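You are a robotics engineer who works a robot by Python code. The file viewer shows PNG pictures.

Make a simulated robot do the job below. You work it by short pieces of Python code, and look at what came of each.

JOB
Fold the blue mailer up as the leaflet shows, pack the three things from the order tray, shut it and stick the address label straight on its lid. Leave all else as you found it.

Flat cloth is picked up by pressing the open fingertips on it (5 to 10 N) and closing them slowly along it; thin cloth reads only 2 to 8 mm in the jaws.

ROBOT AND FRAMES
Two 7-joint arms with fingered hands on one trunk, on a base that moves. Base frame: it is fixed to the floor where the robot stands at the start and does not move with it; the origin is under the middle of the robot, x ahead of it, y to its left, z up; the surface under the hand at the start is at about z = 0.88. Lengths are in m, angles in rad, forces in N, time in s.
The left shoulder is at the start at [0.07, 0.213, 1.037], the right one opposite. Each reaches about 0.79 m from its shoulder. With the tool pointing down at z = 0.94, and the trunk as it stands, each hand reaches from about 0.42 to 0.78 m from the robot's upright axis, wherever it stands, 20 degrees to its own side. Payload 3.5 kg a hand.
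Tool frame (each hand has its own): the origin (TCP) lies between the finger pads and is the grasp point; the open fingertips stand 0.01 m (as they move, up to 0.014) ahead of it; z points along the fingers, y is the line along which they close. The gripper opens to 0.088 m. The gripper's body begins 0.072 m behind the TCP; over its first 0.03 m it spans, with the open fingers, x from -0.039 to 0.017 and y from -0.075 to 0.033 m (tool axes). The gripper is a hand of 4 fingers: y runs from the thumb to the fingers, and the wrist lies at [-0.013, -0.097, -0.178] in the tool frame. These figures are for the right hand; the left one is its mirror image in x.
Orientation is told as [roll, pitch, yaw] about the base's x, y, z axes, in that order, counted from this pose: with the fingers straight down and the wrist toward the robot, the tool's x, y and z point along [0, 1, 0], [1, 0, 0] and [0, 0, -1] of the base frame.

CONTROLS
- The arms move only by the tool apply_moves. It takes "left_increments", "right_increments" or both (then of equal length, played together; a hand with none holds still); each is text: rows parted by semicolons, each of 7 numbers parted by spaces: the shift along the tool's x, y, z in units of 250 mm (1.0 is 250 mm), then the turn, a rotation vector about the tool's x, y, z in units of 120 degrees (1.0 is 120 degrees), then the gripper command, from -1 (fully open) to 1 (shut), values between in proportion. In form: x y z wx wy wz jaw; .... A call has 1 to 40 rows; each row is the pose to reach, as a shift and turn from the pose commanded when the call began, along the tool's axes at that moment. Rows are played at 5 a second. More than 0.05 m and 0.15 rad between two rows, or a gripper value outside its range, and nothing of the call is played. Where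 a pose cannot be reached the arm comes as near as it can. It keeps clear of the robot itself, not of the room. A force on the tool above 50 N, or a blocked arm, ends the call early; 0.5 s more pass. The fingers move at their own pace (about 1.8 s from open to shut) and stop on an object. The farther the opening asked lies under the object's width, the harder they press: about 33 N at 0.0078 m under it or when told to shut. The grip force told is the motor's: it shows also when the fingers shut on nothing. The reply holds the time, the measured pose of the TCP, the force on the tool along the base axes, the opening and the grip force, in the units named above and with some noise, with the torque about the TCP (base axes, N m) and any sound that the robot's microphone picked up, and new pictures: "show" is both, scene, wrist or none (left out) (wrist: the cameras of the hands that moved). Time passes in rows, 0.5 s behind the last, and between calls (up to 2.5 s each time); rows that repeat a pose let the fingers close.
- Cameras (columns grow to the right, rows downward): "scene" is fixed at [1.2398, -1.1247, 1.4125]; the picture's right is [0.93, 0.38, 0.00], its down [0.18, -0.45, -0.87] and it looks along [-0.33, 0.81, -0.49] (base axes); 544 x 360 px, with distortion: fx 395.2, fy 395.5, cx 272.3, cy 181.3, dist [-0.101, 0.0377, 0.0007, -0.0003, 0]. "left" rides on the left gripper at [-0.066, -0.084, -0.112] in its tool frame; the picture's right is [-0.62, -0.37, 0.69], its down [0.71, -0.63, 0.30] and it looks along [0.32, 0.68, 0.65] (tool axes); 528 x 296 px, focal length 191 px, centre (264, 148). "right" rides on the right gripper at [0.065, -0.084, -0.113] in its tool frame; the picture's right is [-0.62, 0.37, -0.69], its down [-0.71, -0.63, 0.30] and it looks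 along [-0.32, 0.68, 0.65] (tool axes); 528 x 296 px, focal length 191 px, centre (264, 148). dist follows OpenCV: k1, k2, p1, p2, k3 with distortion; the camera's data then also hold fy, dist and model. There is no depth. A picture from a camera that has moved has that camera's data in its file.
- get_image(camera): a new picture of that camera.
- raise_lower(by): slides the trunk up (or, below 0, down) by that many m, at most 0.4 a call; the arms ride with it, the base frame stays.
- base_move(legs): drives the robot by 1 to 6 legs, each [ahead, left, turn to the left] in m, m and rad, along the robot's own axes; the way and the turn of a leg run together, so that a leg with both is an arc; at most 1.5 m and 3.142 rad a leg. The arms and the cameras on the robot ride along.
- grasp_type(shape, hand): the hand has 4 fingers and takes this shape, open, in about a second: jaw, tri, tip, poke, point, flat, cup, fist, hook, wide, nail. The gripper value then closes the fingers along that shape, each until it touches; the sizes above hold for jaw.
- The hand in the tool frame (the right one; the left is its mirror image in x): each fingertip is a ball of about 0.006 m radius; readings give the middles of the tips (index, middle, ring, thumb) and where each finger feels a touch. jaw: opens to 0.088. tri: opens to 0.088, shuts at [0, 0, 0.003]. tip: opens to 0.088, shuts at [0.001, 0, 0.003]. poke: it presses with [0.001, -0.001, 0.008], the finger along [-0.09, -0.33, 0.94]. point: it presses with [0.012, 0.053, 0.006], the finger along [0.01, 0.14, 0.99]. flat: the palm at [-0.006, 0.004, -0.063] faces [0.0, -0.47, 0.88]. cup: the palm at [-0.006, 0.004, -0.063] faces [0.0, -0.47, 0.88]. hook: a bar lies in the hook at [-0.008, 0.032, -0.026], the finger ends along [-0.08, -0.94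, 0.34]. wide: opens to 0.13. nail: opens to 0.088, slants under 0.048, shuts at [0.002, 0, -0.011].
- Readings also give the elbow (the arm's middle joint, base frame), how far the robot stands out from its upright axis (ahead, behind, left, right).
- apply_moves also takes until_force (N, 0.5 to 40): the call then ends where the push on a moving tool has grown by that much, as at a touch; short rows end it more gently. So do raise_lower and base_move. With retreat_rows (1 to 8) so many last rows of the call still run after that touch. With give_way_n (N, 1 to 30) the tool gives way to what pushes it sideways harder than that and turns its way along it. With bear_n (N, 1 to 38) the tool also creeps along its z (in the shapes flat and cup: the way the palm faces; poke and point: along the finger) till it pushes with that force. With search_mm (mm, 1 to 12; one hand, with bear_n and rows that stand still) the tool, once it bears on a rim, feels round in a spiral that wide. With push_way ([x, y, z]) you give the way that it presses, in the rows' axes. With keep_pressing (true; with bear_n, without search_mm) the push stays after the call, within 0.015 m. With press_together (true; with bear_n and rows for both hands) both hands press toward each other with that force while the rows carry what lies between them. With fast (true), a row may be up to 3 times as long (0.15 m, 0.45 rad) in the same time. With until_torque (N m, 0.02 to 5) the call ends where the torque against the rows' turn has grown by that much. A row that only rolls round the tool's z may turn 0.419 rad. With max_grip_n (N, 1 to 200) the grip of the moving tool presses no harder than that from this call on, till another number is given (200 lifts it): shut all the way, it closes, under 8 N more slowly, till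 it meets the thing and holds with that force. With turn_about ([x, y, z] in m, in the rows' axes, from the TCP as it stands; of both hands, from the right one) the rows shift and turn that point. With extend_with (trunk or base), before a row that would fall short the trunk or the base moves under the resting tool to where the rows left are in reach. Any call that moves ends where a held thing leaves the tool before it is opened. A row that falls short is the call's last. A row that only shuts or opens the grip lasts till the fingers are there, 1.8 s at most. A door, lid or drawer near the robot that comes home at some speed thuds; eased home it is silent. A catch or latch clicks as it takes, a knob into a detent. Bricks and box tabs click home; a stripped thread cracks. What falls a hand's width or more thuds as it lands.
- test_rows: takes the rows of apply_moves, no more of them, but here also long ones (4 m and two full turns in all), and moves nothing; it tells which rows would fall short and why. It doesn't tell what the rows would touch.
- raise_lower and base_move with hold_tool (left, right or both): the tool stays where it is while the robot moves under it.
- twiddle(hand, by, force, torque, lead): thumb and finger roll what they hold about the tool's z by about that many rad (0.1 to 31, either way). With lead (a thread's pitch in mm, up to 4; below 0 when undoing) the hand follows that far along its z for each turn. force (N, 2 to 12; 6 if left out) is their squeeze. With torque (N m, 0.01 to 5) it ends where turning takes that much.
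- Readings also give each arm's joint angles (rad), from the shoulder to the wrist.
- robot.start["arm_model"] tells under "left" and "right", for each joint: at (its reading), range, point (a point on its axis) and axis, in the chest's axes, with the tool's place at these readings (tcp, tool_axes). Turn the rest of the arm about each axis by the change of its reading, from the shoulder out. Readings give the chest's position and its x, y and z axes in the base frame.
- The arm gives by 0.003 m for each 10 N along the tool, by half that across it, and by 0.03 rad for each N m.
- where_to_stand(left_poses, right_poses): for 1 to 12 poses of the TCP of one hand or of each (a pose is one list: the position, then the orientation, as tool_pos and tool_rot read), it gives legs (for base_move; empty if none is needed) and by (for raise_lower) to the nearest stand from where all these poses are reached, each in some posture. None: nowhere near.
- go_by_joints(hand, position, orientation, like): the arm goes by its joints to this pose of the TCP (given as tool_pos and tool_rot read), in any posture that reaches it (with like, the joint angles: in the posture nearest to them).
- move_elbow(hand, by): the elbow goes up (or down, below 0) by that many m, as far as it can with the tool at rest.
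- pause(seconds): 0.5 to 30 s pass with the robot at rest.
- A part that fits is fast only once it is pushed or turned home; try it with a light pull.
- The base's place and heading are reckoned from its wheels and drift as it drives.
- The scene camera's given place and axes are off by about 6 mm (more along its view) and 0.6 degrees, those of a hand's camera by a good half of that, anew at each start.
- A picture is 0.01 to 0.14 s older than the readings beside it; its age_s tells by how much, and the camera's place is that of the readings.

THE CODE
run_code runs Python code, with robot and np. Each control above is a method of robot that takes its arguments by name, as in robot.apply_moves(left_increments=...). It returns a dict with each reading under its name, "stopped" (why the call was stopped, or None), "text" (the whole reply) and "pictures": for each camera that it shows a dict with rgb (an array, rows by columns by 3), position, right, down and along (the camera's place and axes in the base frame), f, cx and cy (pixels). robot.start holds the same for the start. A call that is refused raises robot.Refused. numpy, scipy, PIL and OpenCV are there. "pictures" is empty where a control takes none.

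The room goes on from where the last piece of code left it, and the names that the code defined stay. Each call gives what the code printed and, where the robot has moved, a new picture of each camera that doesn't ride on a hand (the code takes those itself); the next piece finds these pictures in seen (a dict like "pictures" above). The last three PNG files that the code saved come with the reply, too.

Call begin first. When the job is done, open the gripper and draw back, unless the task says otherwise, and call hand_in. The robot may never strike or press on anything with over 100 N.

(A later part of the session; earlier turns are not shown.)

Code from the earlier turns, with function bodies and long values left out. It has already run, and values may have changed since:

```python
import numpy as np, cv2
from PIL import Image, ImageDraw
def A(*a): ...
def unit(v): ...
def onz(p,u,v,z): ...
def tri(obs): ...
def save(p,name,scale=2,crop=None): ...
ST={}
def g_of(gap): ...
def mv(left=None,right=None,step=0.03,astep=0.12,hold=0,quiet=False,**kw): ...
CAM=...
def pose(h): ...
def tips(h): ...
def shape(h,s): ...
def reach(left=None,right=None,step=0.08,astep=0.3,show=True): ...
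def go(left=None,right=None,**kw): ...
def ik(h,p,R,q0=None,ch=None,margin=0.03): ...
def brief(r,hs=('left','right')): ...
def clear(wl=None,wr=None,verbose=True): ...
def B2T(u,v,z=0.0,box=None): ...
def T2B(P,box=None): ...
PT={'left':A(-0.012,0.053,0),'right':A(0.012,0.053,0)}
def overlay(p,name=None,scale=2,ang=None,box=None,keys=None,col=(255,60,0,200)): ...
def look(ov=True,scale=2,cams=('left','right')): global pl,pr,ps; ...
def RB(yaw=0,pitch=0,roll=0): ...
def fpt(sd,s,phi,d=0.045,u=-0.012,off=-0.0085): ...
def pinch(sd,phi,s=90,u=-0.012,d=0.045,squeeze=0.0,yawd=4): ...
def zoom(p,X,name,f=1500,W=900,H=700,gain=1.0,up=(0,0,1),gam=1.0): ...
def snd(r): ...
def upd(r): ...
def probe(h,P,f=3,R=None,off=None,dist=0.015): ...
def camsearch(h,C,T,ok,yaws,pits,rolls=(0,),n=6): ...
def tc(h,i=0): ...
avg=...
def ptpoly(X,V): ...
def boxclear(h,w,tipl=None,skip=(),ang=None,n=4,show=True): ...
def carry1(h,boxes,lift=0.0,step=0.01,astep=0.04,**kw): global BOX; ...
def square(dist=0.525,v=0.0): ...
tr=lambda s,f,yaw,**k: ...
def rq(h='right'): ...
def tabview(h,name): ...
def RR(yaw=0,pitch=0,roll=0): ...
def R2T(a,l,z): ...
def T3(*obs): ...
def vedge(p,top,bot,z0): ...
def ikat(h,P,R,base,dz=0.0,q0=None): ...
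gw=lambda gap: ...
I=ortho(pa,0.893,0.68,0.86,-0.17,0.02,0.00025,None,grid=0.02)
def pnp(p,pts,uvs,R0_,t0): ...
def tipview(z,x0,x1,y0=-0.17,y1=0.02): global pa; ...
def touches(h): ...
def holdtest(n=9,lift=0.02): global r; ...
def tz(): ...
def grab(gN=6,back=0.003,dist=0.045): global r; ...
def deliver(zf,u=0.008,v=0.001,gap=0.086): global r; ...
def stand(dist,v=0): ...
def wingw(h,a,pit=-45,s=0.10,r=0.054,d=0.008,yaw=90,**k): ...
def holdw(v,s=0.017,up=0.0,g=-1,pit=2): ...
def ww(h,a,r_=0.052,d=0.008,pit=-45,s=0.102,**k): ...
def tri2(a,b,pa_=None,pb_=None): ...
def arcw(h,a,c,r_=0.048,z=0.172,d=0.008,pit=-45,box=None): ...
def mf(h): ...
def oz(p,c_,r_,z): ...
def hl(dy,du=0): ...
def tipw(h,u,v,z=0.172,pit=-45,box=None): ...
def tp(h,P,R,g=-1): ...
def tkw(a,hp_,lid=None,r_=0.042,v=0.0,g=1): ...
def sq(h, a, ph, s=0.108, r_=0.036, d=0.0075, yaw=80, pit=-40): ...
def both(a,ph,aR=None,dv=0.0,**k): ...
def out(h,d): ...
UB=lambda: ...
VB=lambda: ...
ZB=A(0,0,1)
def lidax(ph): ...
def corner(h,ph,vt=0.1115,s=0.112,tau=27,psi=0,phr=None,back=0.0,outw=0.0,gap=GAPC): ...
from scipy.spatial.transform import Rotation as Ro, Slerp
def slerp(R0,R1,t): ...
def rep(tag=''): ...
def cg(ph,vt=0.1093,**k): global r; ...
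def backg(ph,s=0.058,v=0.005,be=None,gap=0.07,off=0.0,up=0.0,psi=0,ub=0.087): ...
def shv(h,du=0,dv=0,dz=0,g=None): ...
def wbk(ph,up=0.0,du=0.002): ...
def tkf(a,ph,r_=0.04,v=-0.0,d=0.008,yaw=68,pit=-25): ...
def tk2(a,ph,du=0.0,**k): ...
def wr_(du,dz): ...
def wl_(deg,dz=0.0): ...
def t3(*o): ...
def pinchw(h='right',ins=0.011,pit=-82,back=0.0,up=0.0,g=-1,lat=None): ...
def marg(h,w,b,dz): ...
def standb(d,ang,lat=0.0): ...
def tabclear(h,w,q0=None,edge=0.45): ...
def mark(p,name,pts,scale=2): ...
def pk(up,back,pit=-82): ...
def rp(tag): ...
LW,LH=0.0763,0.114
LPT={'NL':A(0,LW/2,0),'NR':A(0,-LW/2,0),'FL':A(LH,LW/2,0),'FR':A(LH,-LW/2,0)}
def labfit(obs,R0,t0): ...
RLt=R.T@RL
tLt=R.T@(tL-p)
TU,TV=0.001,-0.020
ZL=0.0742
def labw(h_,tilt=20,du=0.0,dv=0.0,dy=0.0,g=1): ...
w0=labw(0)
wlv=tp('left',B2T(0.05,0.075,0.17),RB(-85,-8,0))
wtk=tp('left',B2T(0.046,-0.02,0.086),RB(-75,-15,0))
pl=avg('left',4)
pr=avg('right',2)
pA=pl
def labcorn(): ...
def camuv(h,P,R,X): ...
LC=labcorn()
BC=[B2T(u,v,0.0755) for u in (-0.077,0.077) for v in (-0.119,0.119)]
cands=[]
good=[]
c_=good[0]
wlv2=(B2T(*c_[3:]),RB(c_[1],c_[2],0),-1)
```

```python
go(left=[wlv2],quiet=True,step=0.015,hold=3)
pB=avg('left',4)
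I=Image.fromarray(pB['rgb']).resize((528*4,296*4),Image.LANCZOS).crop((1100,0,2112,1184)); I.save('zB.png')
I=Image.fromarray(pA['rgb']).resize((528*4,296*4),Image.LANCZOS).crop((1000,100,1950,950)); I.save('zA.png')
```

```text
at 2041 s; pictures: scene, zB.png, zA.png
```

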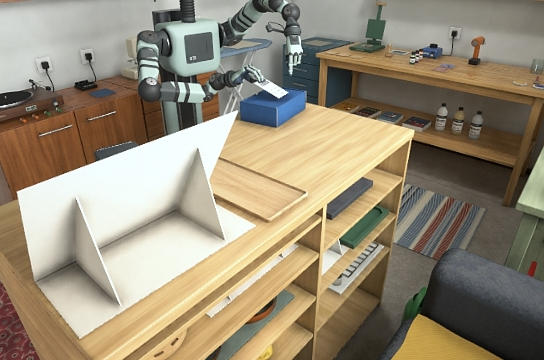

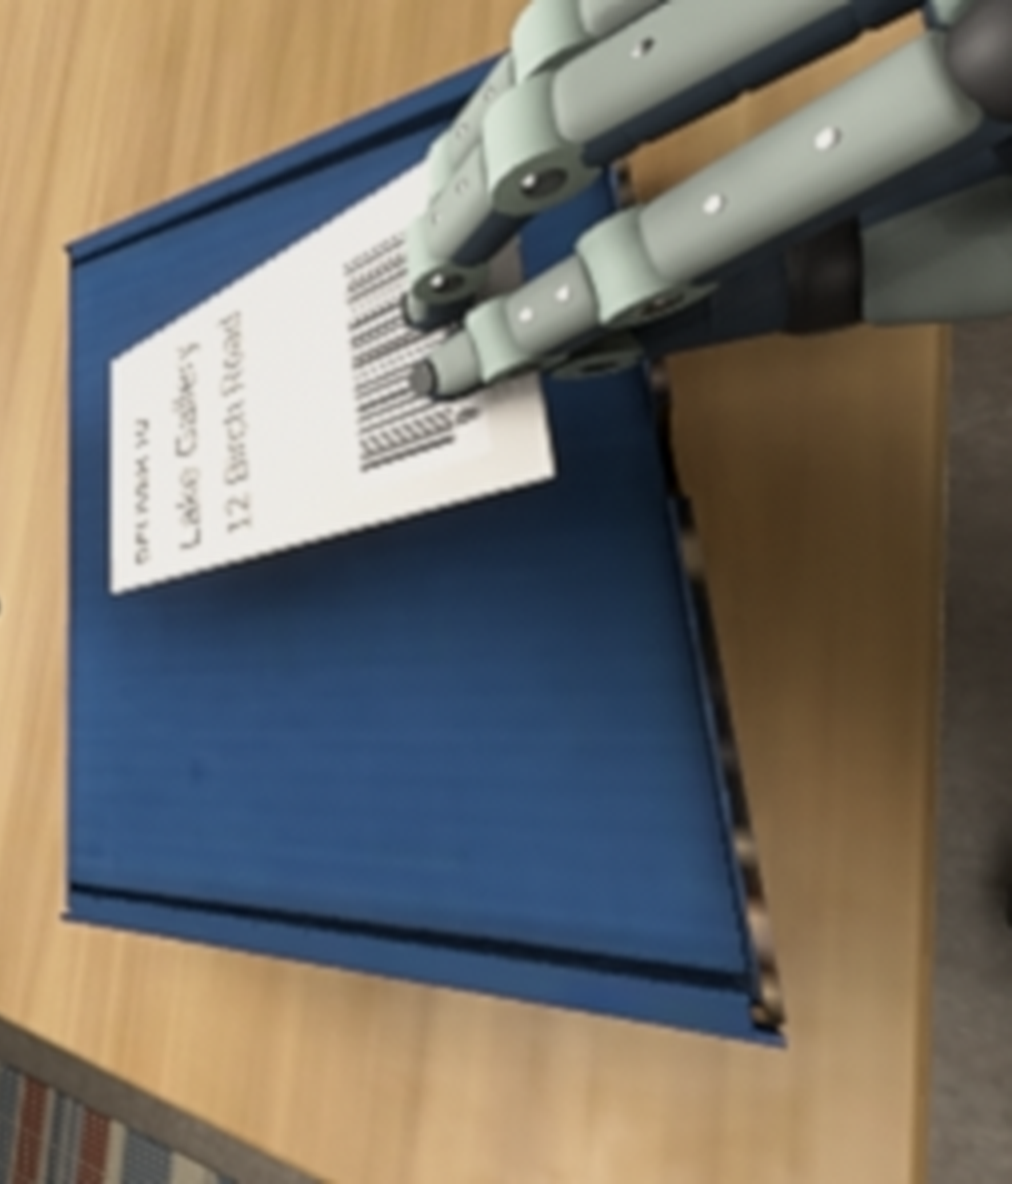

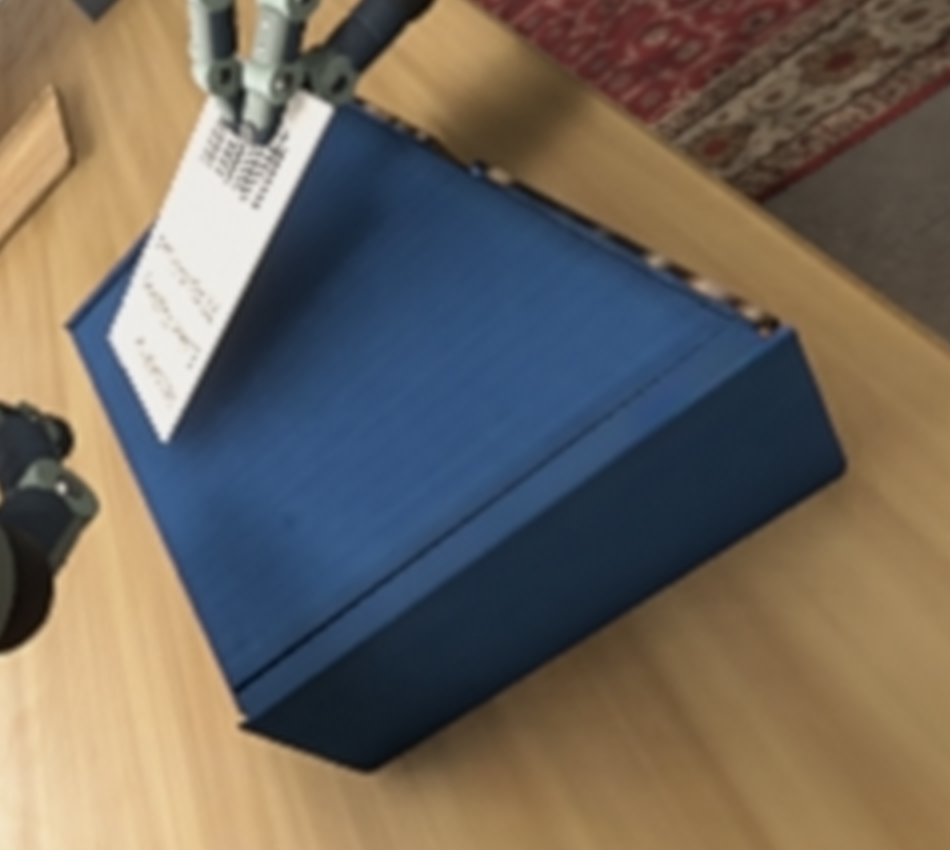

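```python
fA=lambda c,r_:(pA,(c+1000)/4,(r_+100)/4); fB=lambda c,r_:(pB,(c+1100)/4,r_/4)
Q={}
for k,a,b in [('BR',(65,326),(65,247)),('BL',(239,727),(61,917)),('FLb',(795,325),(786,1047)),('FR',(108,337),(111,362)),('FL',(165,443),(112,594)),('NL',(335,106),(556,476))]:
    x,res=tri([fA(*a),fB(*b)]); Q[k]=x; print(k,T2B(x).round(4),np.round(res,1).ravel())
ang_=lambda d:np.degrees(np.arctan2(d[1],d[0]))
print('box yaw',ang_(Q['BL']-Q['BR'])-90,ang_(Q['BL']-Q['FLb']),'size',np.linalg.norm(Q['BL']-Q['BR']),np.linalg.norm(Q['BL']-Q['FLb']))
print('label yaw',ang_(Q['FL']-Q['FR'])-90,ang_(Q['FL']-Q['NL']),'size',np.linalg.norm(Q['FL']-Q['FR']),np.linalg.norm(Q['FL']-Q['NL']))
print({k:T2B(x).round(4) for k,x in labcorn().items()})
```

```text
BR [ 0.0833 -0.1284  0.067 ] [-0.4  0.1  0.5  0. ]
BL [0.0855 0.1145 0.071 ] [-0.2  0.   0.2  0. ]
FLb [-0.072   0.117   0.0718] [ 0.1 -0.1 -0.1 -0. ]
FR [ 0.0584 -0.0639  0.0822] [-0.  0.  0.  0.]
FL [0.0586 0.0159 0.0839] [-0.3  0.1  0.4  0. ]
NL [-0.0504  0.0154  0.1268] [ 0. -0. -0.  0.]
box yaw 7.917439814577733 7.525423853653148 size 0.2430123514159047 0.1574493093977384
label yaw 8.24520105105529 8.685580958729062 size 0.07986823940244385 0.11718001046580577
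{'NL': array([-0.0498,  0.0173,  0.1278]), 'NR': array([-0.0504, -0.059 ,  0.128 ]), 'FL': array([0.0574, 0.0165, 0.089 ]), 'FR': array([ 0.0568, -0.0598,  0.0892])}
at 2041 s; pictures: none, as the robot has not moved
```

```python
pts={'BR':((65,326),(65,247),0.0755),'BL':((239,727),(61,917),0.0755),'FLb':((795,325),(786,1047),0.0755),'FR':((108,337),(111,362),0.089),'FL':((165,443),(112,594),0.089),'NL':((335,106),(556,476),0.128)}
for i,f_ in enumerate((fA,fB)):
    Q={k:onz(*f_(*v[i]),0.881+v[2]) for k,v in pts.items()}
    by=ang_(Q['BL']-Q['BR'])-90; by2=ang_(Q['BL']-Q['FLb'])
    e1=unit(Q['BL']-Q['BR']); e0=A(e1[1],-e1[0],0); mid_=(Q['BL']+Q['BR'])/2; fm=(Q['FL']+Q['FR'])/2
    print('box yaw %.2f %.2f size %.4f %.4f | label yaw %.2f %.2f size %.4f %.4f | far edge from back %.4f, lateral %.4f'%(by,by2,np.linalg.norm(Q['BL']-Q['BR']),np.linalg.norm(Q['BL']-Q['FLb']),ang_(Q['FL']-Q['FR'])-90,ang_(Q['FL']-Q['NL']),np.linalg.norm(Q['FL']-Q['FR']),np.linalg.norm(Q['FL']-Q['NL']),(mid_-fm)@e0,(fm-mid_)@e1))
```

```text
box yaw 7.25 7.72 size 0.2293 0.1537 | label yaw 8.12 11.12 size 0.0753 0.1132 | far edge from back 0.0244, lateral -0.0184
box yaw 7.54 7.46 size 0.2351 0.1546 | label yaw 7.31 9.12 size 0.0769 0.1139 | far edge from back 0.0251, lateral -0.0178
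at 2041 s; pictures: none, as the robot has not moved
```

```python
CO=dict(du=0.004,dv=-0.002,dy=-0.7)
r=go(right=[labw(0.012,**CO),labw(0.004,**CO)],quiet=True,step=0.003,hold=3,until_force=3); rp('low')
print({k:T2B(x).round(4) for k,x in labcorn().items()})
pB=avg('left',4); pr=avg('right',3)
I=Image.fromarray(pB['rgb']).resize((528*4,296*4),Image.LANCZOS).crop((1100,0,2112,1184)); I.save('zB.png')
zoom(pr,B2T(0.03,-0.02,0.085),'z1.png',f=1100,gain=1.5)
```

```text
low None F [-0.7 -0.1 -0.1] [-0.02 -0.04 -0.02] z 1.0007 0.0 10.0 [[0.0072, -0.0021, 0.0026], [-0.0094, -0.0021, 0.0033], [-0.0229, -0.0026, 0.0004], [0.0012, -0.0017, 0.002]]
{'NL': array([-0.0425,  0.0183,  0.1186]), 'NR': array([-0.043 , -0.058 ,  0.1188]), 'FL': array([0.0647, 0.0175, 0.0798]), 'FR': array([ 0.0642, -0.0588,  0.08  ])}
at 2043 s; pictures: scene, zB.png, z1.png
```

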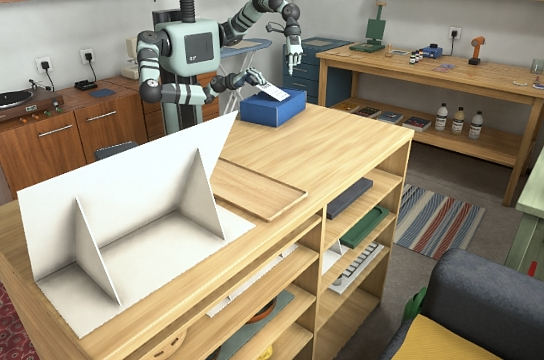

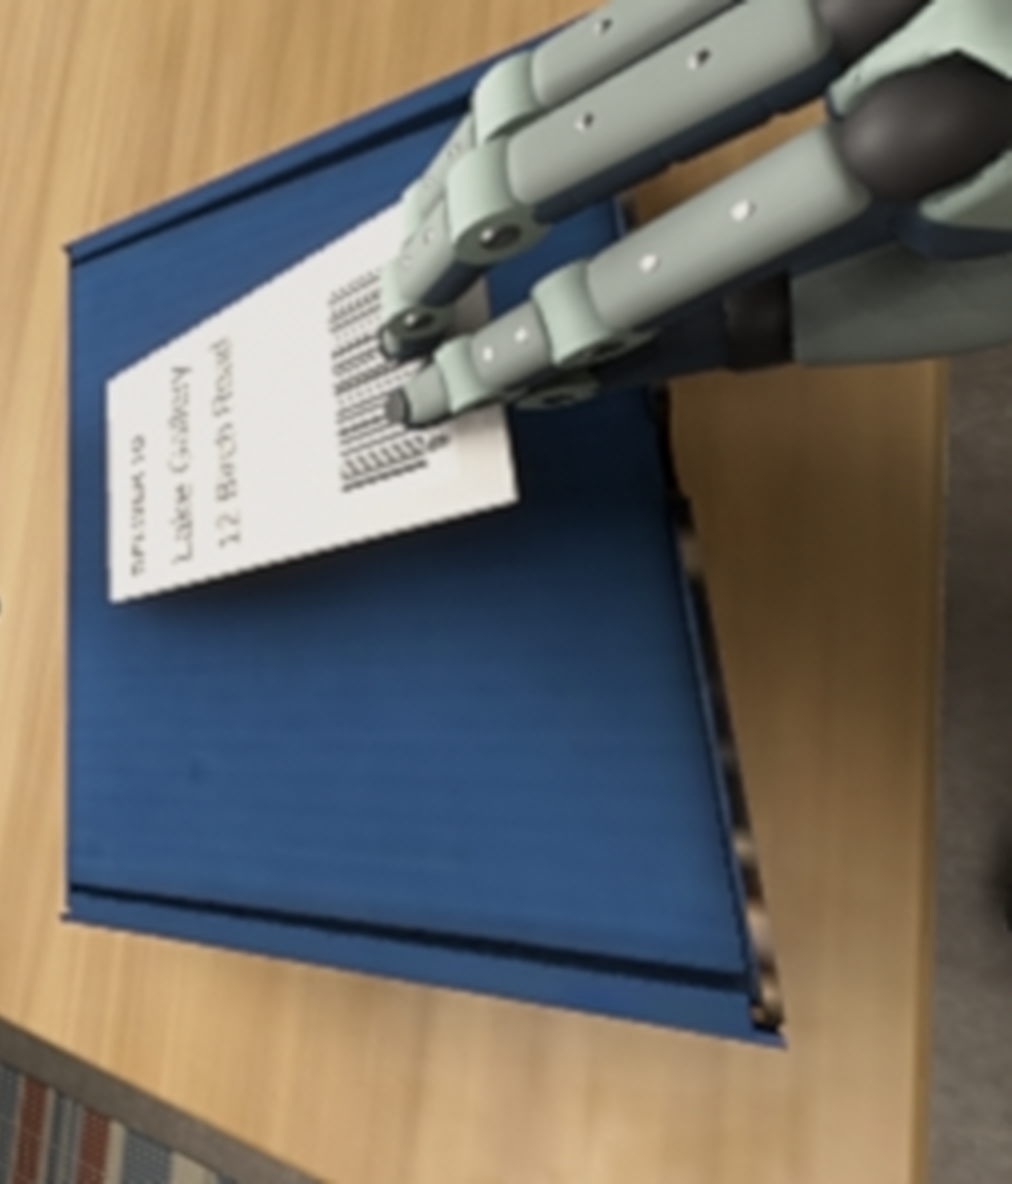

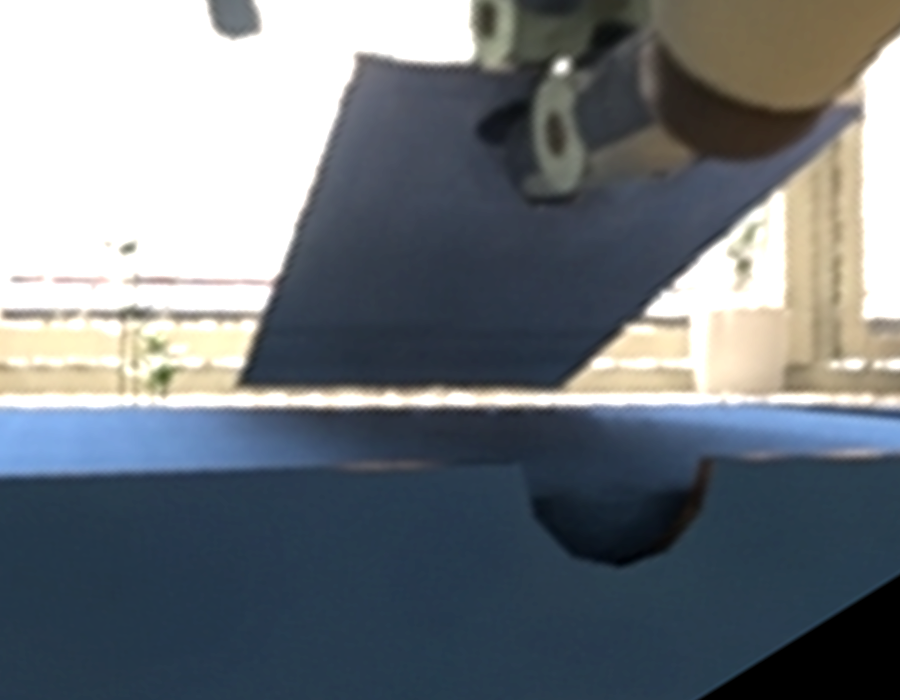

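```python
fB=lambda c,r_:(pB,(c+1100)/4,r_/4)
def chk(pts):
    Q={k:onz(*fB(*v[0]),0.881+v[1]) for k,v in pts.items()}
    by=ang_(Q['BL']-Q['BR'])-90; by2=ang_(Q['BL']-Q['FLb'])
    e1=unit(Q['BL']-Q['BR']); e0=A(e1[1],-e1[0],0); mid_=(Q['BL']+Q['BR'])/2; fm=(Q['FL']+Q['FR'])/2
    print('box yaw %.2f %.2f size %.4f %.4f | label yaw %.2f %.2f size %.4f %.4f | far edge from back %.4f, lateral %.4f'%(by,by2,np.linalg.norm(Q['BL']-Q['BR']),np.linalg.norm(Q['BL']-Q['FLb']),ang_(Q['FL']-Q['FR'])-90,ang_(Q['FL']-Q['NL']),np.linalg.norm(Q['FL']-Q['FR']),np.linalg.norm(Q['FL']-Q['NL']),(mid_-fm)@e0,(fm-mid_)@e1))
    return Q
Q=chk({'BR':((65,247),0.0755),'BL':((61,917),0.0755),'FLb':((786,1047),0.0755),'FR':((107,383),0.080),'FL':((112,603),0.080),'NL':((519,501),0.1187)})
print(T2B((Q['FL']+Q['FR'])/2))
```

```text
box yaw 7.50 7.42 size 0.2349 0.1545 | label yaw 8.40 9.02 size 0.0758 0.1125 | far edge from back 0.0198, lateral -0.0166
[ 0.0609 -0.0203  0.08  ]
at 2043 s; pictures: none, as the robot has not moved
```

```python
CO=dict(du=0.003,dv=-0.005,dy=-1.6)
r=go(right=[labw(0.003,tilt=18.5,**CO),labw(0.001,tilt=18.5,**CO)],quiet=True,step=0.002,astep=0.02,hold=4,until_force=3); rp('low')
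print({k:T2B(x).round(4) for k,x in labcorn().items()})
pB=avg('left',4); pr=avg('right',3)
I=Image.fromarray(pB['rgb']).resize((528*4,296*4),Image.LANCZOS).crop((1100,0,2112,1184)); I.save('zB.png')
zoom(pr,B2T(0.03,-0.02,0.085),'z1.png',f=1100,gain=1.5)
```

```text
low None F [-0.7 -0.2 -0.2] [-0.03 -0.01  0.03] z 0.9936 0.0 10.1 [[0.0072, -0.0012, 0.0034], [-0.0087, -0.0021, 0.0027], [-0.0228, -0.002, -0.0011], [0.0009, -0.0012, 0.0017]]
{'NL': array([-0.0467,  0.0149,  0.1115]), 'NR': array([-0.0491, -0.0614,  0.1112]), 'FL': array([0.0612, 0.0117, 0.075 ]), 'FR': array([ 0.0589, -0.0646,  0.0747])}
at 2045 s; pictures: scene, zB.png, z1.png
```

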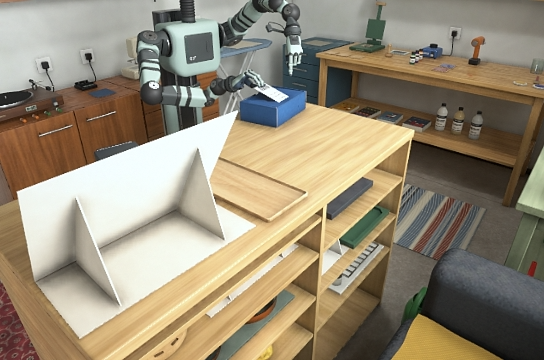

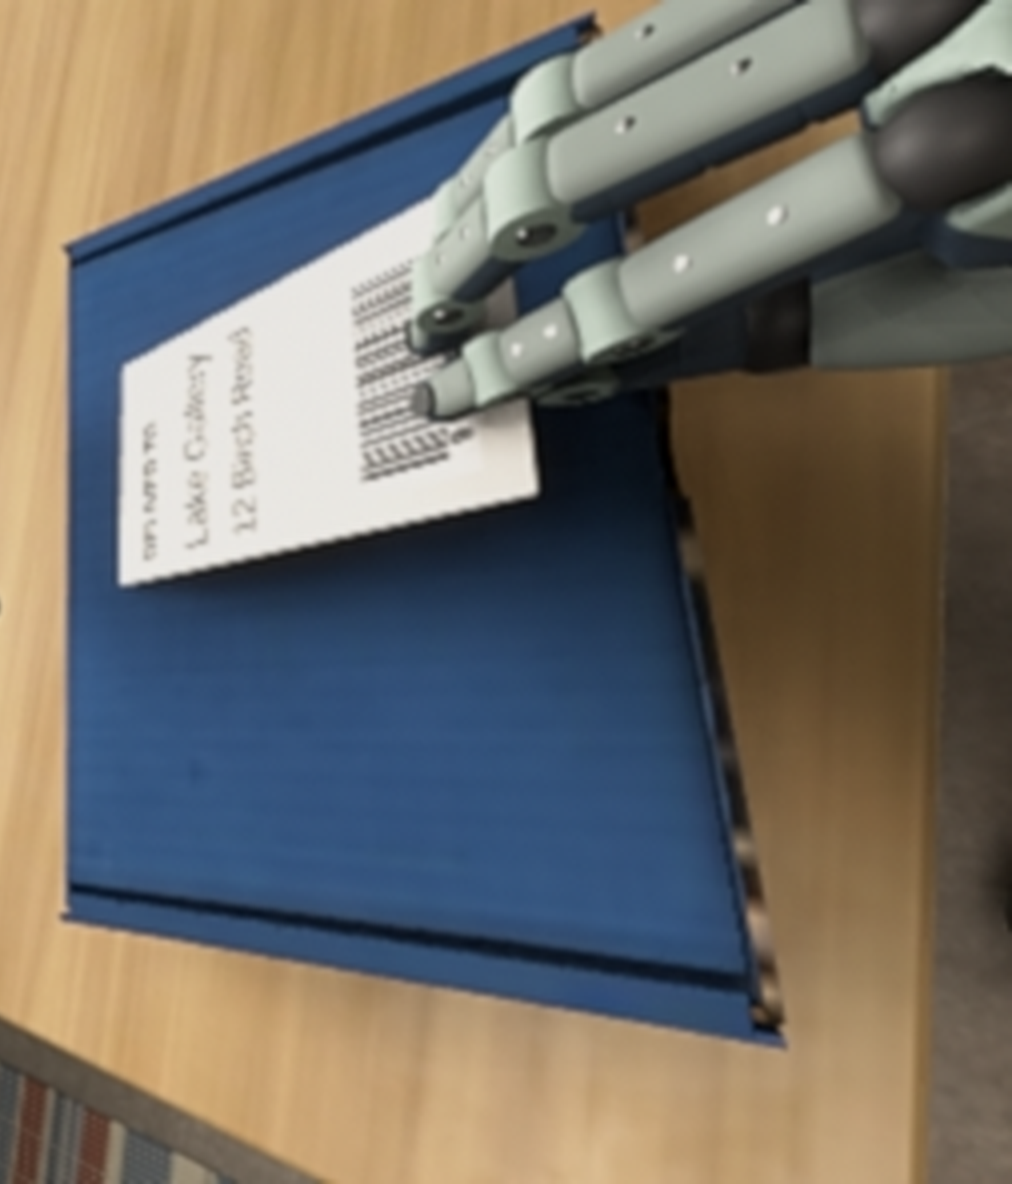

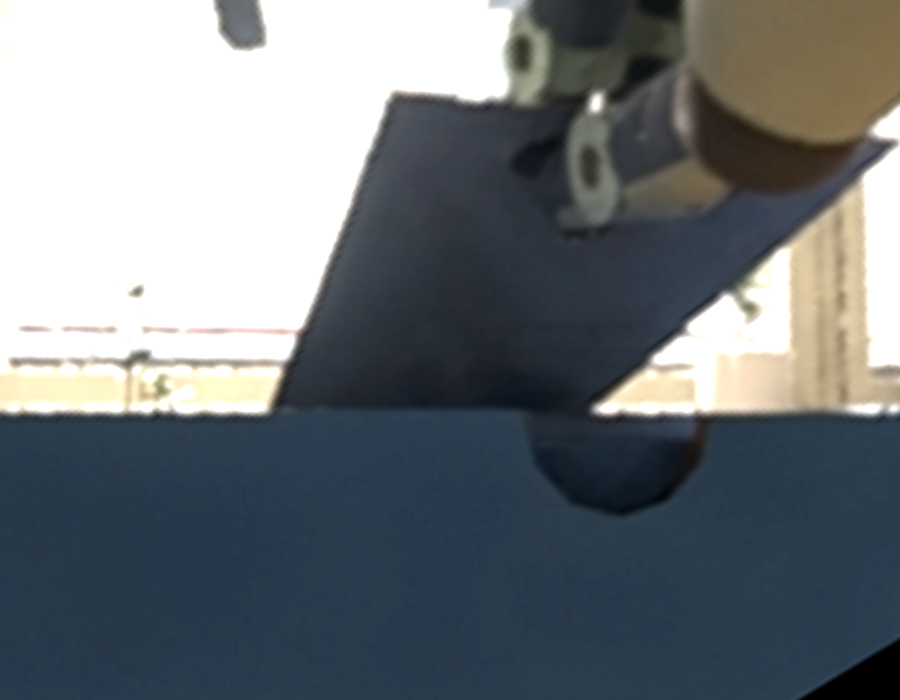

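```python
Q=chk({'BR':((65,247),0.0755),'BL':((61,917),0.0755),'FLb':((786,1047),0.0755),'FR':((122,365),0.0752),'FL':((119,587),0.0752),'NL':((540,496),0.1115)})
FE=(Q['FL']+Q['FR'])/2; print(T2B(FE), ang_(onz(*fB(65,247),0.9565)-onz(*fB(596,17),0.9565)))
```

```text
box yaw 7.51 7.43 size 0.2350 0.1545 | label yaw 6.07 7.10 size 0.0775 0.1147 | far edge from back 0.0214, lateral -0.0235
[ 0.0592 -0.0272  0.0752] 7.532624155430259
at 2045 s; pictures: none, as the robot has not moved
```

```python
CO=dict(du=0.0035,dv=-0.003,dy=-1.05)
r=go(right=[labw(0.003,tilt=18.5,**CO),labw(0.0015,tilt=18.5,**CO)],quiet=True,step=0.002,astep=0.02,hold=4,until_force=3); rp('low')
LCk=labcorn(); print({k:T2B(x).round(4) for k,x in LCk.items()})
pB=avg('left',4)
I=Image.fromarray(pB['rgb']).resize((528*4,296*4),Image.LANCZOS).crop((1100,0,2112,1184)); I.save('zB.png')
```

```text
low None F [-0.9 -0.3  0.6] [-0.01 -0.05  0.01] z 0.9931 0.0 10.5 [[0.0069, -0.0026, 0.0032], [-0.009, -0.0019, 0.0028], [-0.0222, -0.0019, -0.0003], [0.0012, -0.0018, 0.0013]]
{'NL': array([-0.0469,  0.0162,  0.111 ]), 'NR': array([-0.0484, -0.0601,  0.1107]), 'FL': array([0.0611, 0.0142, 0.0746]), 'FR': array([ 0.0596, -0.0621,  0.0743])}
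at 2047 s; pictures: scene, zB.png
```

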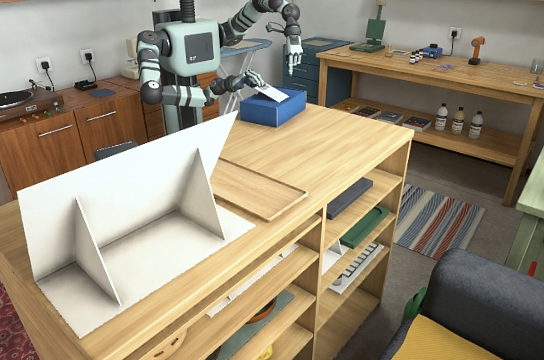

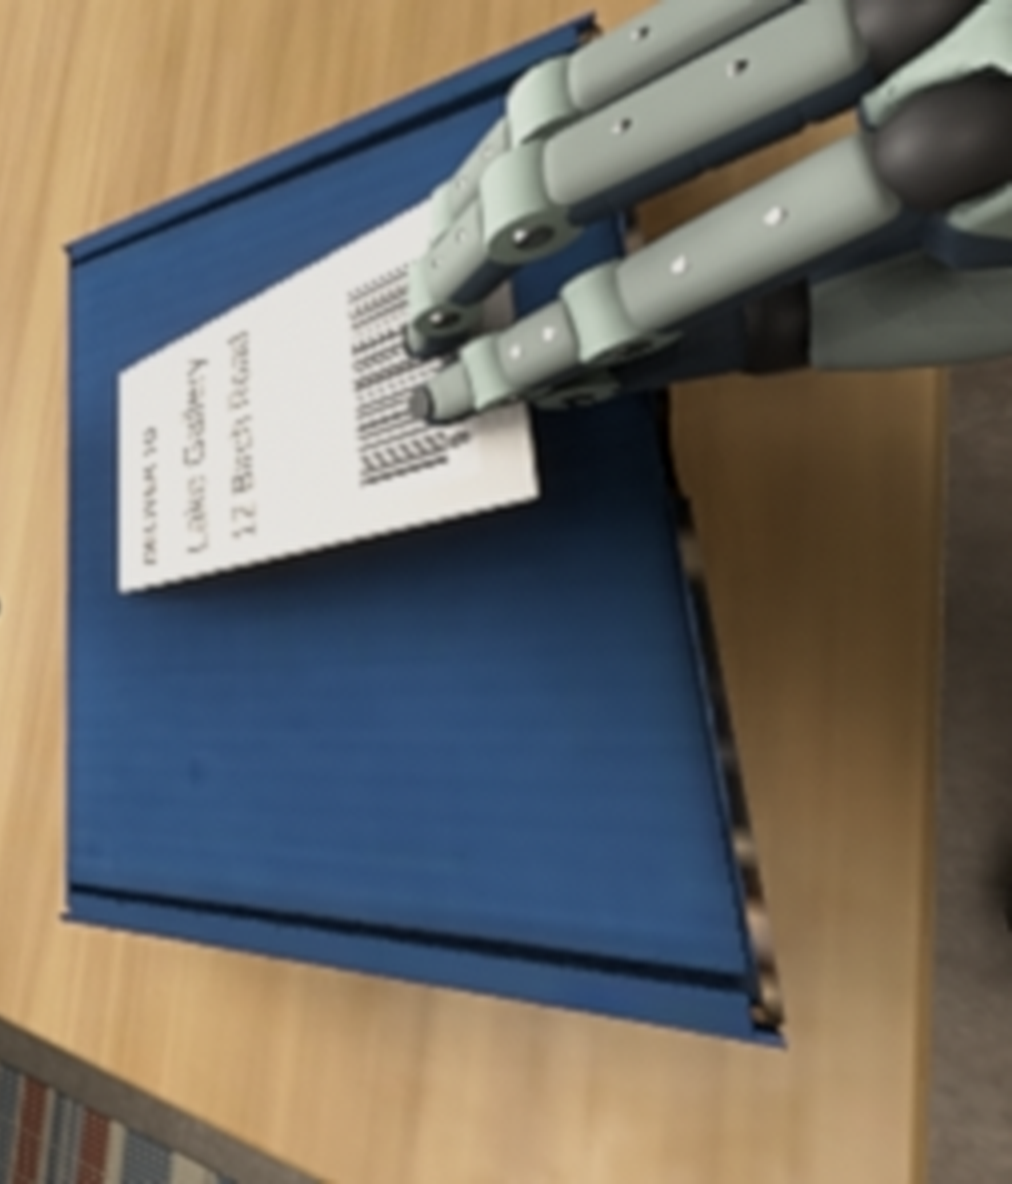

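```python
Q=chk({'BR':((65,247),0.0755),'BL':((61,917),0.0755),'FLb':((786,1047),0.0755),'FR':((119,373),0.0752),'FL':((119,593),0.0752),'NL':((540,497),0.111)})
FE=(Q['FL']+Q['FR'])/2; fe=T2B(FE); print(fe)
Rk=RB(-75,-10,0); PT['left']=np.array(ST['left_fingertips'][0]); print(PT['left'])
def pin(z): return tp('left',B2T(fe[0]-0.011,fe[1],z),Rk)
clear(pin(0.085),None)
go(left=[pin(0.13),pin(0.095)],quiet=True,step=0.015,hold=1)
print(T2B(tips('left')[0]))
r=mv(left=[pin(0.0885)],quiet=True,step=0.002,until_force=3,hold=1); rep('near')
pw=(pose('left')[1].T@A(0,0,-1)).round(4).tolist()
r=robot.apply_moves(left_increments=';'.join(['0 0 0 0 0 0 -1']*12),bear_n=3,push_way=pw,keep_pressing=True); upd(r); brief(r); rep('pinned')
print(T2B(tips('left')[0]))
look(ov=False)
```

```text
box yaw 7.51 7.43 size 0.2350 0.1546 | label yaw 6.90 8.11 size 0.0768 0.1145 | far edge from back 0.0209, lateral -0.0212
[ 0.0598 -0.0249  0.0752]
[-0.0111  0.0487  0.002 ]
left ik err 0.0000 q [ 1.97  0.36  0.92  1.15  0.31 -0.5  -1.27] lowest 0.104 th1
right ik err 0.0000 q [ 1.07  0.52  1.48  1.87 -1.09  0.59 -2.51] lowest -0.014 fore
hand-hand [(np.float64(0.059), 'th2', 'f0b'), (np.float64(0.062), 'th2', 'f1b'), (np.float64(0.062), 'th2', 'th2')]
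[ 0.0477 -0.0259  0.0972]
near None 
   l F=[ 0.8 -0.3 -0.1] 
   r F=[-0.1  0.4 -0.1] 0:[-0.0354 -0.0088  0.1098] 1:[-0.0358 -0.0242  0.1088] 2:[-0.0391 -0.0379  0.1095] 3:[-0.0359 -0.0146  0.1097]
t=2053.8 stop=None
  left p=[0.637  0.4476 0.9534] rpy=[  0.2 -10.3 -66.8] F=[-0.5  0.5  3.8] gap=0.0000 g=0.1
  right p=[0.5576 0.3938 0.9931] rpy=[  3.1 -69.7   4.8] F=[ 0.1 -0.2 -1. ] gap=0.0000 g=10.0
  | left_touch: [[-0.013, 0.0539, 0.0032], -, -, -]
  | right_touch: [[0.0058, -0.0019, 0.0023], [-0.0092, -0.002, 0.0028], [-0.0234, -0.0024, -0.0002], [0.0003, -0.003, 0.0022]]
pinned None 
   l F=[-0.4  0.5  3.8] 0:[ 0.0497 -0.0289  0.0788]
   r F=[ 0.  -0.2 -1. ] 0:[-0.0363 -0.0095  0.1096] 1:[-0.0361 -0.0245  0.1091] 2:[-0.0392 -0.0387  0.1095] 3:[-0.0368 -0.015   0.1085]
[ 0.0507 -0.0281  0.0829]
at 2054 s; pictures: scene, left.png, right.png
```

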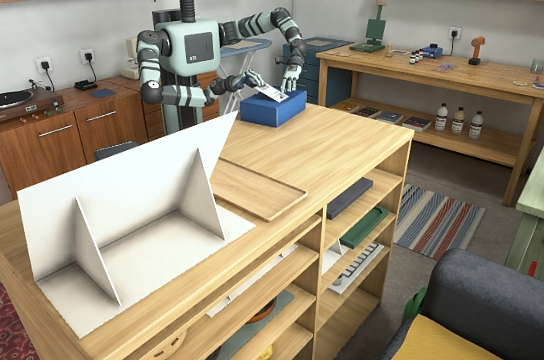

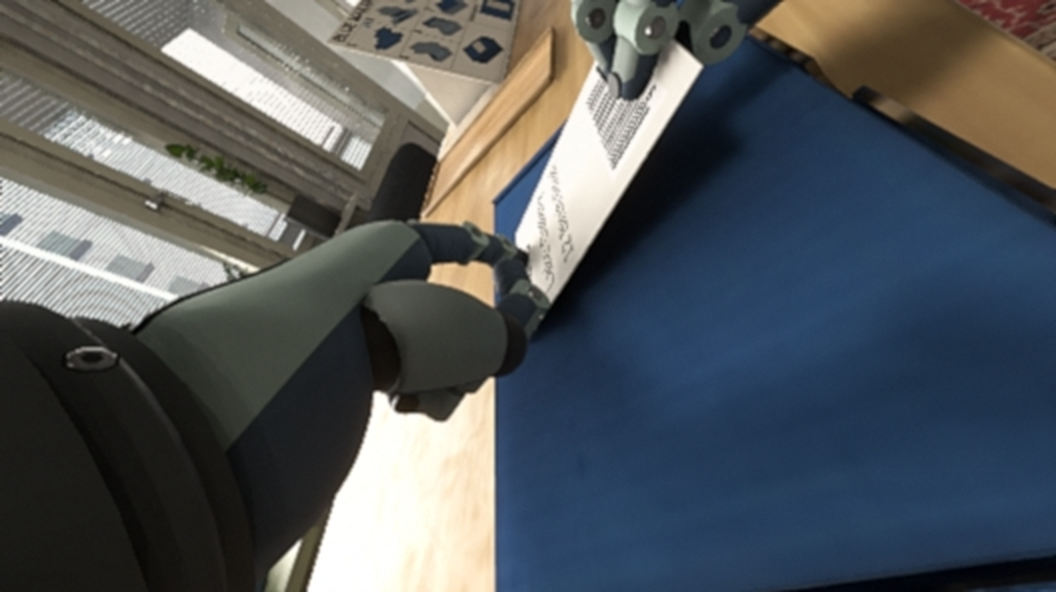

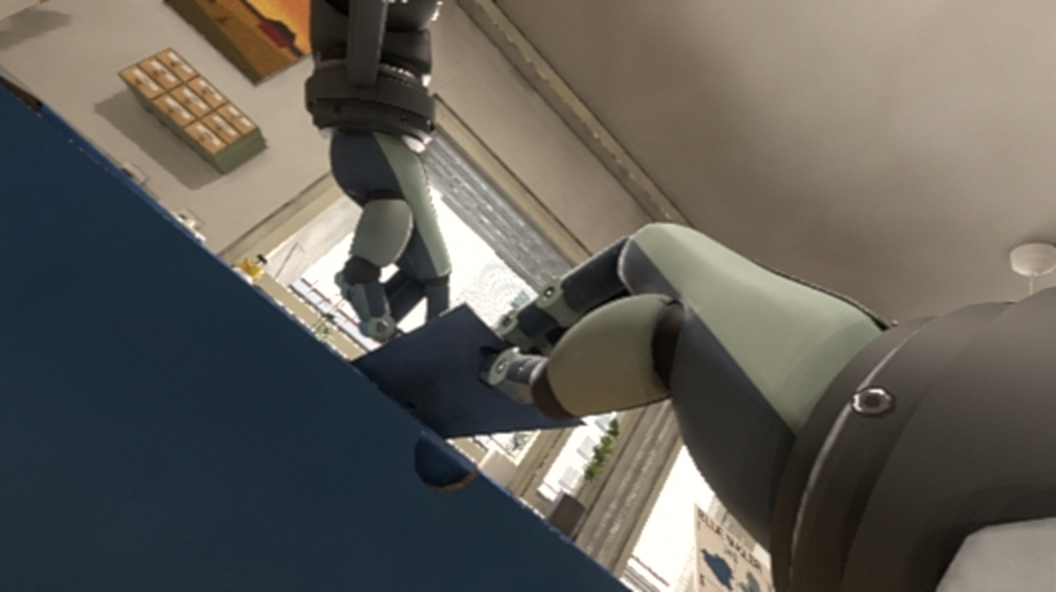

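```python
WRp=labw(0.0015,tilt=18.5,**CO); g2=g_of(0.018)
r=mv(right=[(WRp[0]+ZB*0.002,WRp[1],g2)],quiet=True,hold=3); rep('opened'); print(ST['right_finger_gap'],ST['right_gripper_force'],ST['right_fingertips'])
look(ov=False)
```

```text
opened None 
   l F=[-0.3 -1.1  2. ] 0:[ 0.0488 -0.0272  0.0769]
   r F=[-0.6  0.5 -0.3] 
0.0182 0.1 [[0.0061, 0.0157, 0.0033], [-0.0091, 0.0141, 0.0034], [-0.0226, 0.0151, -0.0001], [-0.0006, -0.0211, 0.0016]]
at 2055 s; pictures: scene, left.png, right.png
```

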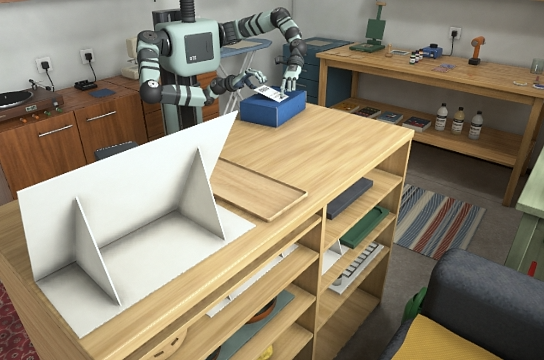

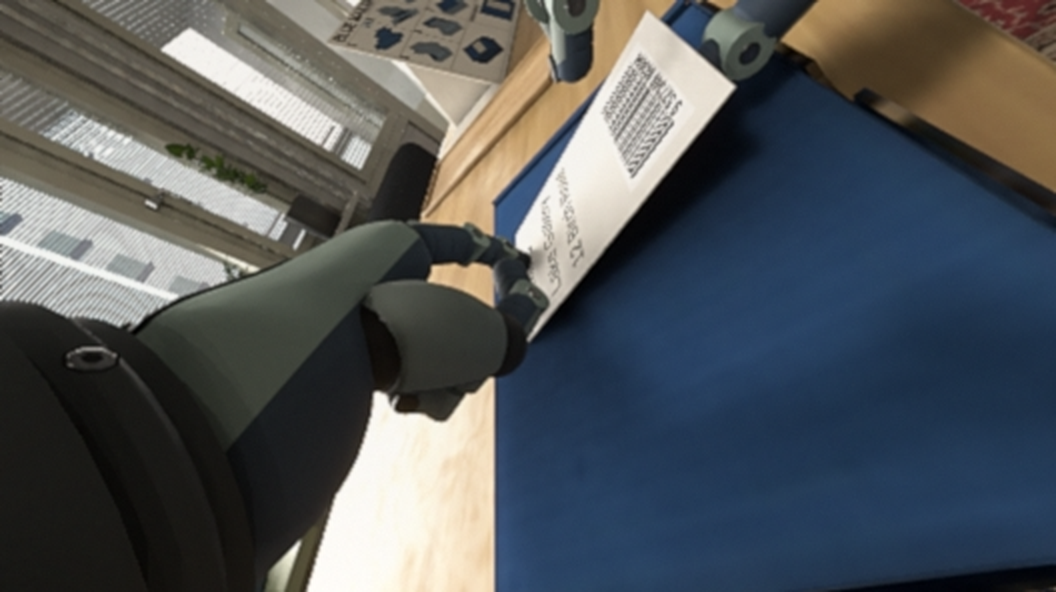

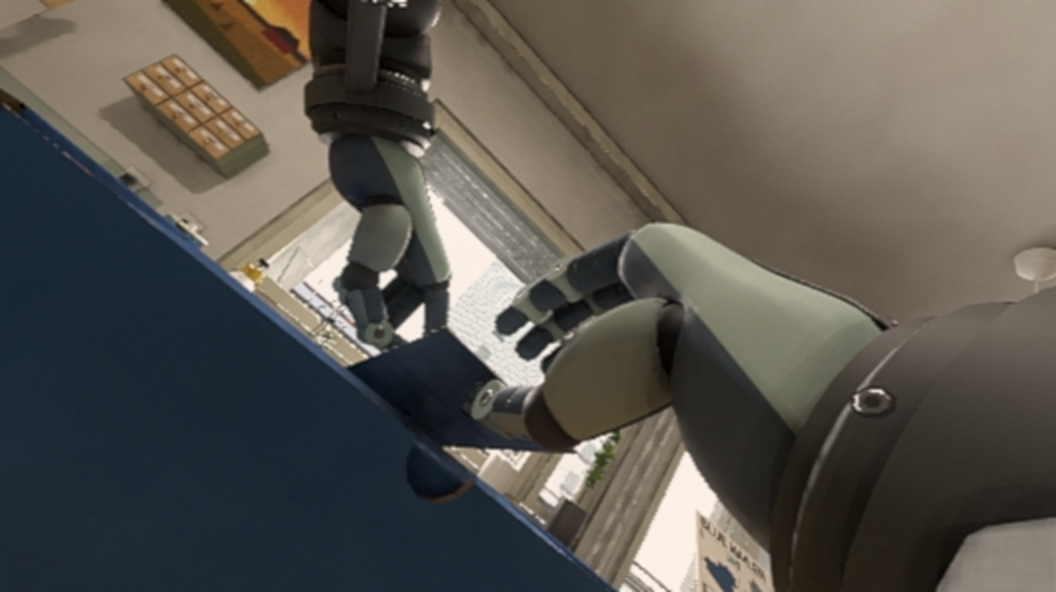

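```python
P1=WRp[0]+ZB*0.002
for d in (0.012,0.022,0.035):
    r=mv(right=[(P1-UB()*d+ZB*0.0005,WRp[1],g2)],quiet=True,step=0.002,hold=1); rep(d); print(ST['right_finger_gap'])
r=mv(right=[(P1-UB()*0.06+ZB*0.03,WRp[1],g2)],quiet=True,step=0.008,hold=2); rep('away')
look(ov=False)
```

```text
0.012 None 
   l F=[0.6 0.5 2.7] 0:[ 0.0476 -0.0258  0.0768]
   r F=[ 0.  -0.3 -0.5] 
0.0213
0.022 None 
   l F=[-0.3  1.3  2.7] 0:[ 0.05   -0.0254  0.0744]
   r F=[-0.3 -0.1 -0.3] 
0.0192
0.035 None 
   l F=[ 0.4 -0.6  2.1] 0:[ 0.0511 -0.0273  0.0737]
   r F=[ 1.3 -0.1  0.1] 
0.0192
away None 
   l F=[-0.4 -0.4  2.8] 0:[ 0.0503 -0.0266  0.0751]
   r F=[ 0.4 -0.3 -0.2]
at 2063 s; pictures: scene, left.png, right.png
```

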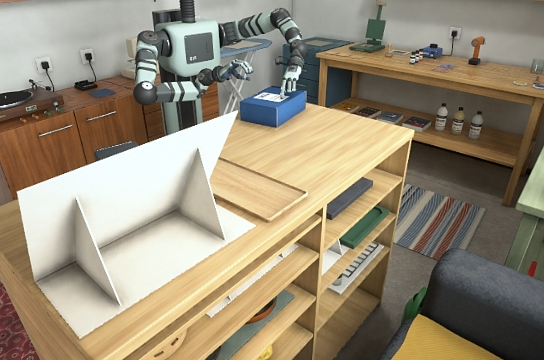

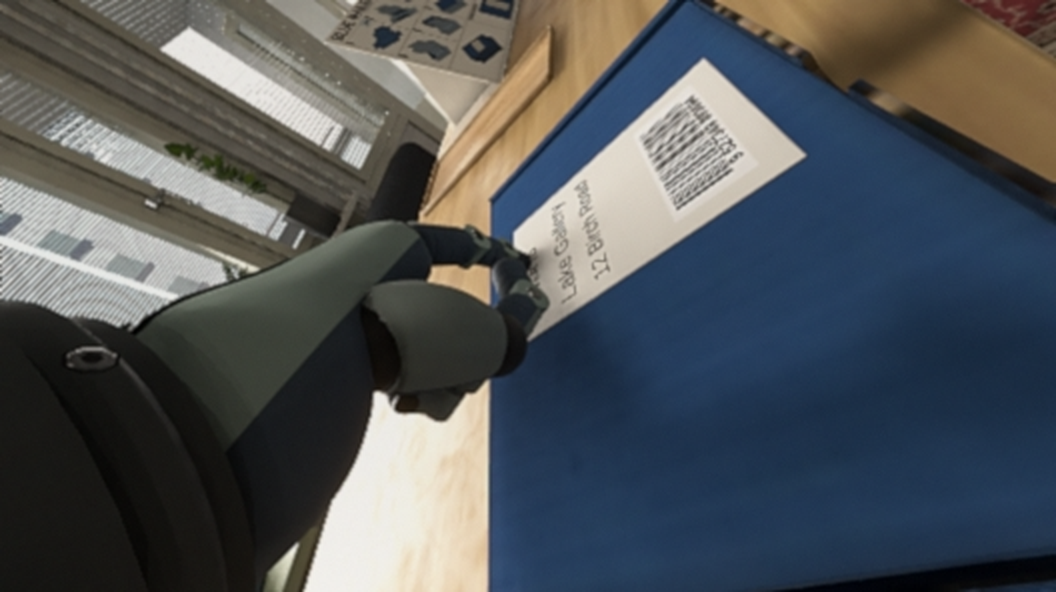

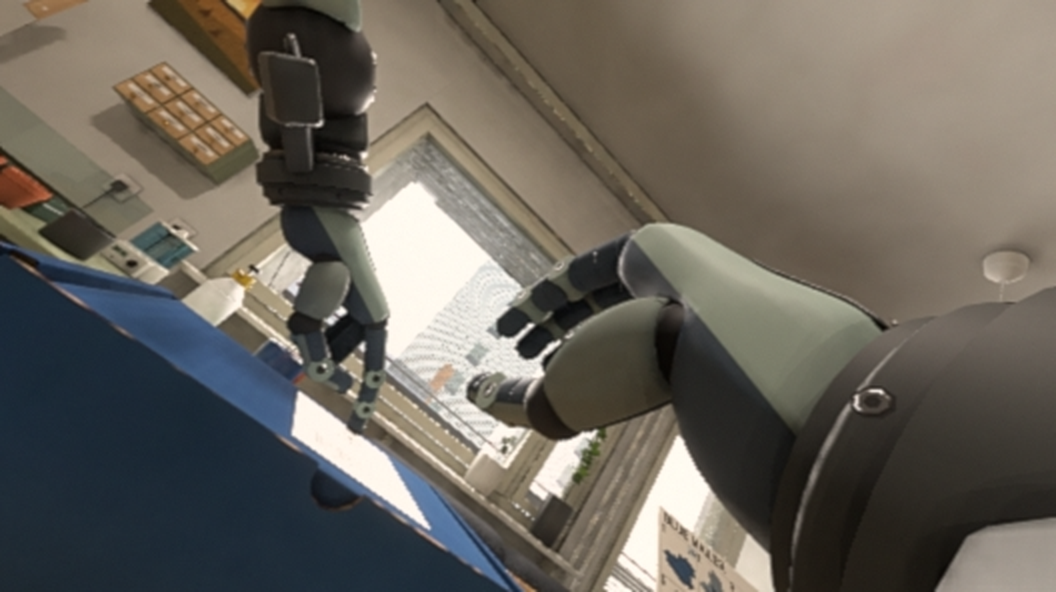

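```python
p,R=pose('left')
r=mv(left=[(p+ZB*0.008,R,-1),(p+ZB*0.04,R,-1)],quiet=True,step=0.004); rep('lifted')
p,R=pose('right')
wr_park=(B2T(-0.04,-0.24,0.2),RB(35,-20,0),-1)
go(right=[(p-VB()*0.05+ZB*0.04,R,g2),(B2T(-0.08,-0.17,0.21),slerp(R,wr_park[1],0.6),-1),wr_park],left=[wlv2],quiet=True,hold=3)
pB=avg('left',4); pr=avg('right',3)
I=Image.fromarray(pB['rgb']).resize((528*4,296*4),Image.LANCZOS).crop((1100,0,2112,1184)); I.save('zB.png'); save(pr,'right.png')
```

```text
lifted None 
   l F=[-0.7 -0.3  1.2] 
   r F=[ 0.9 -0.3  0.4]
at 2070 s; pictures: scene, zB.png, right.png
```

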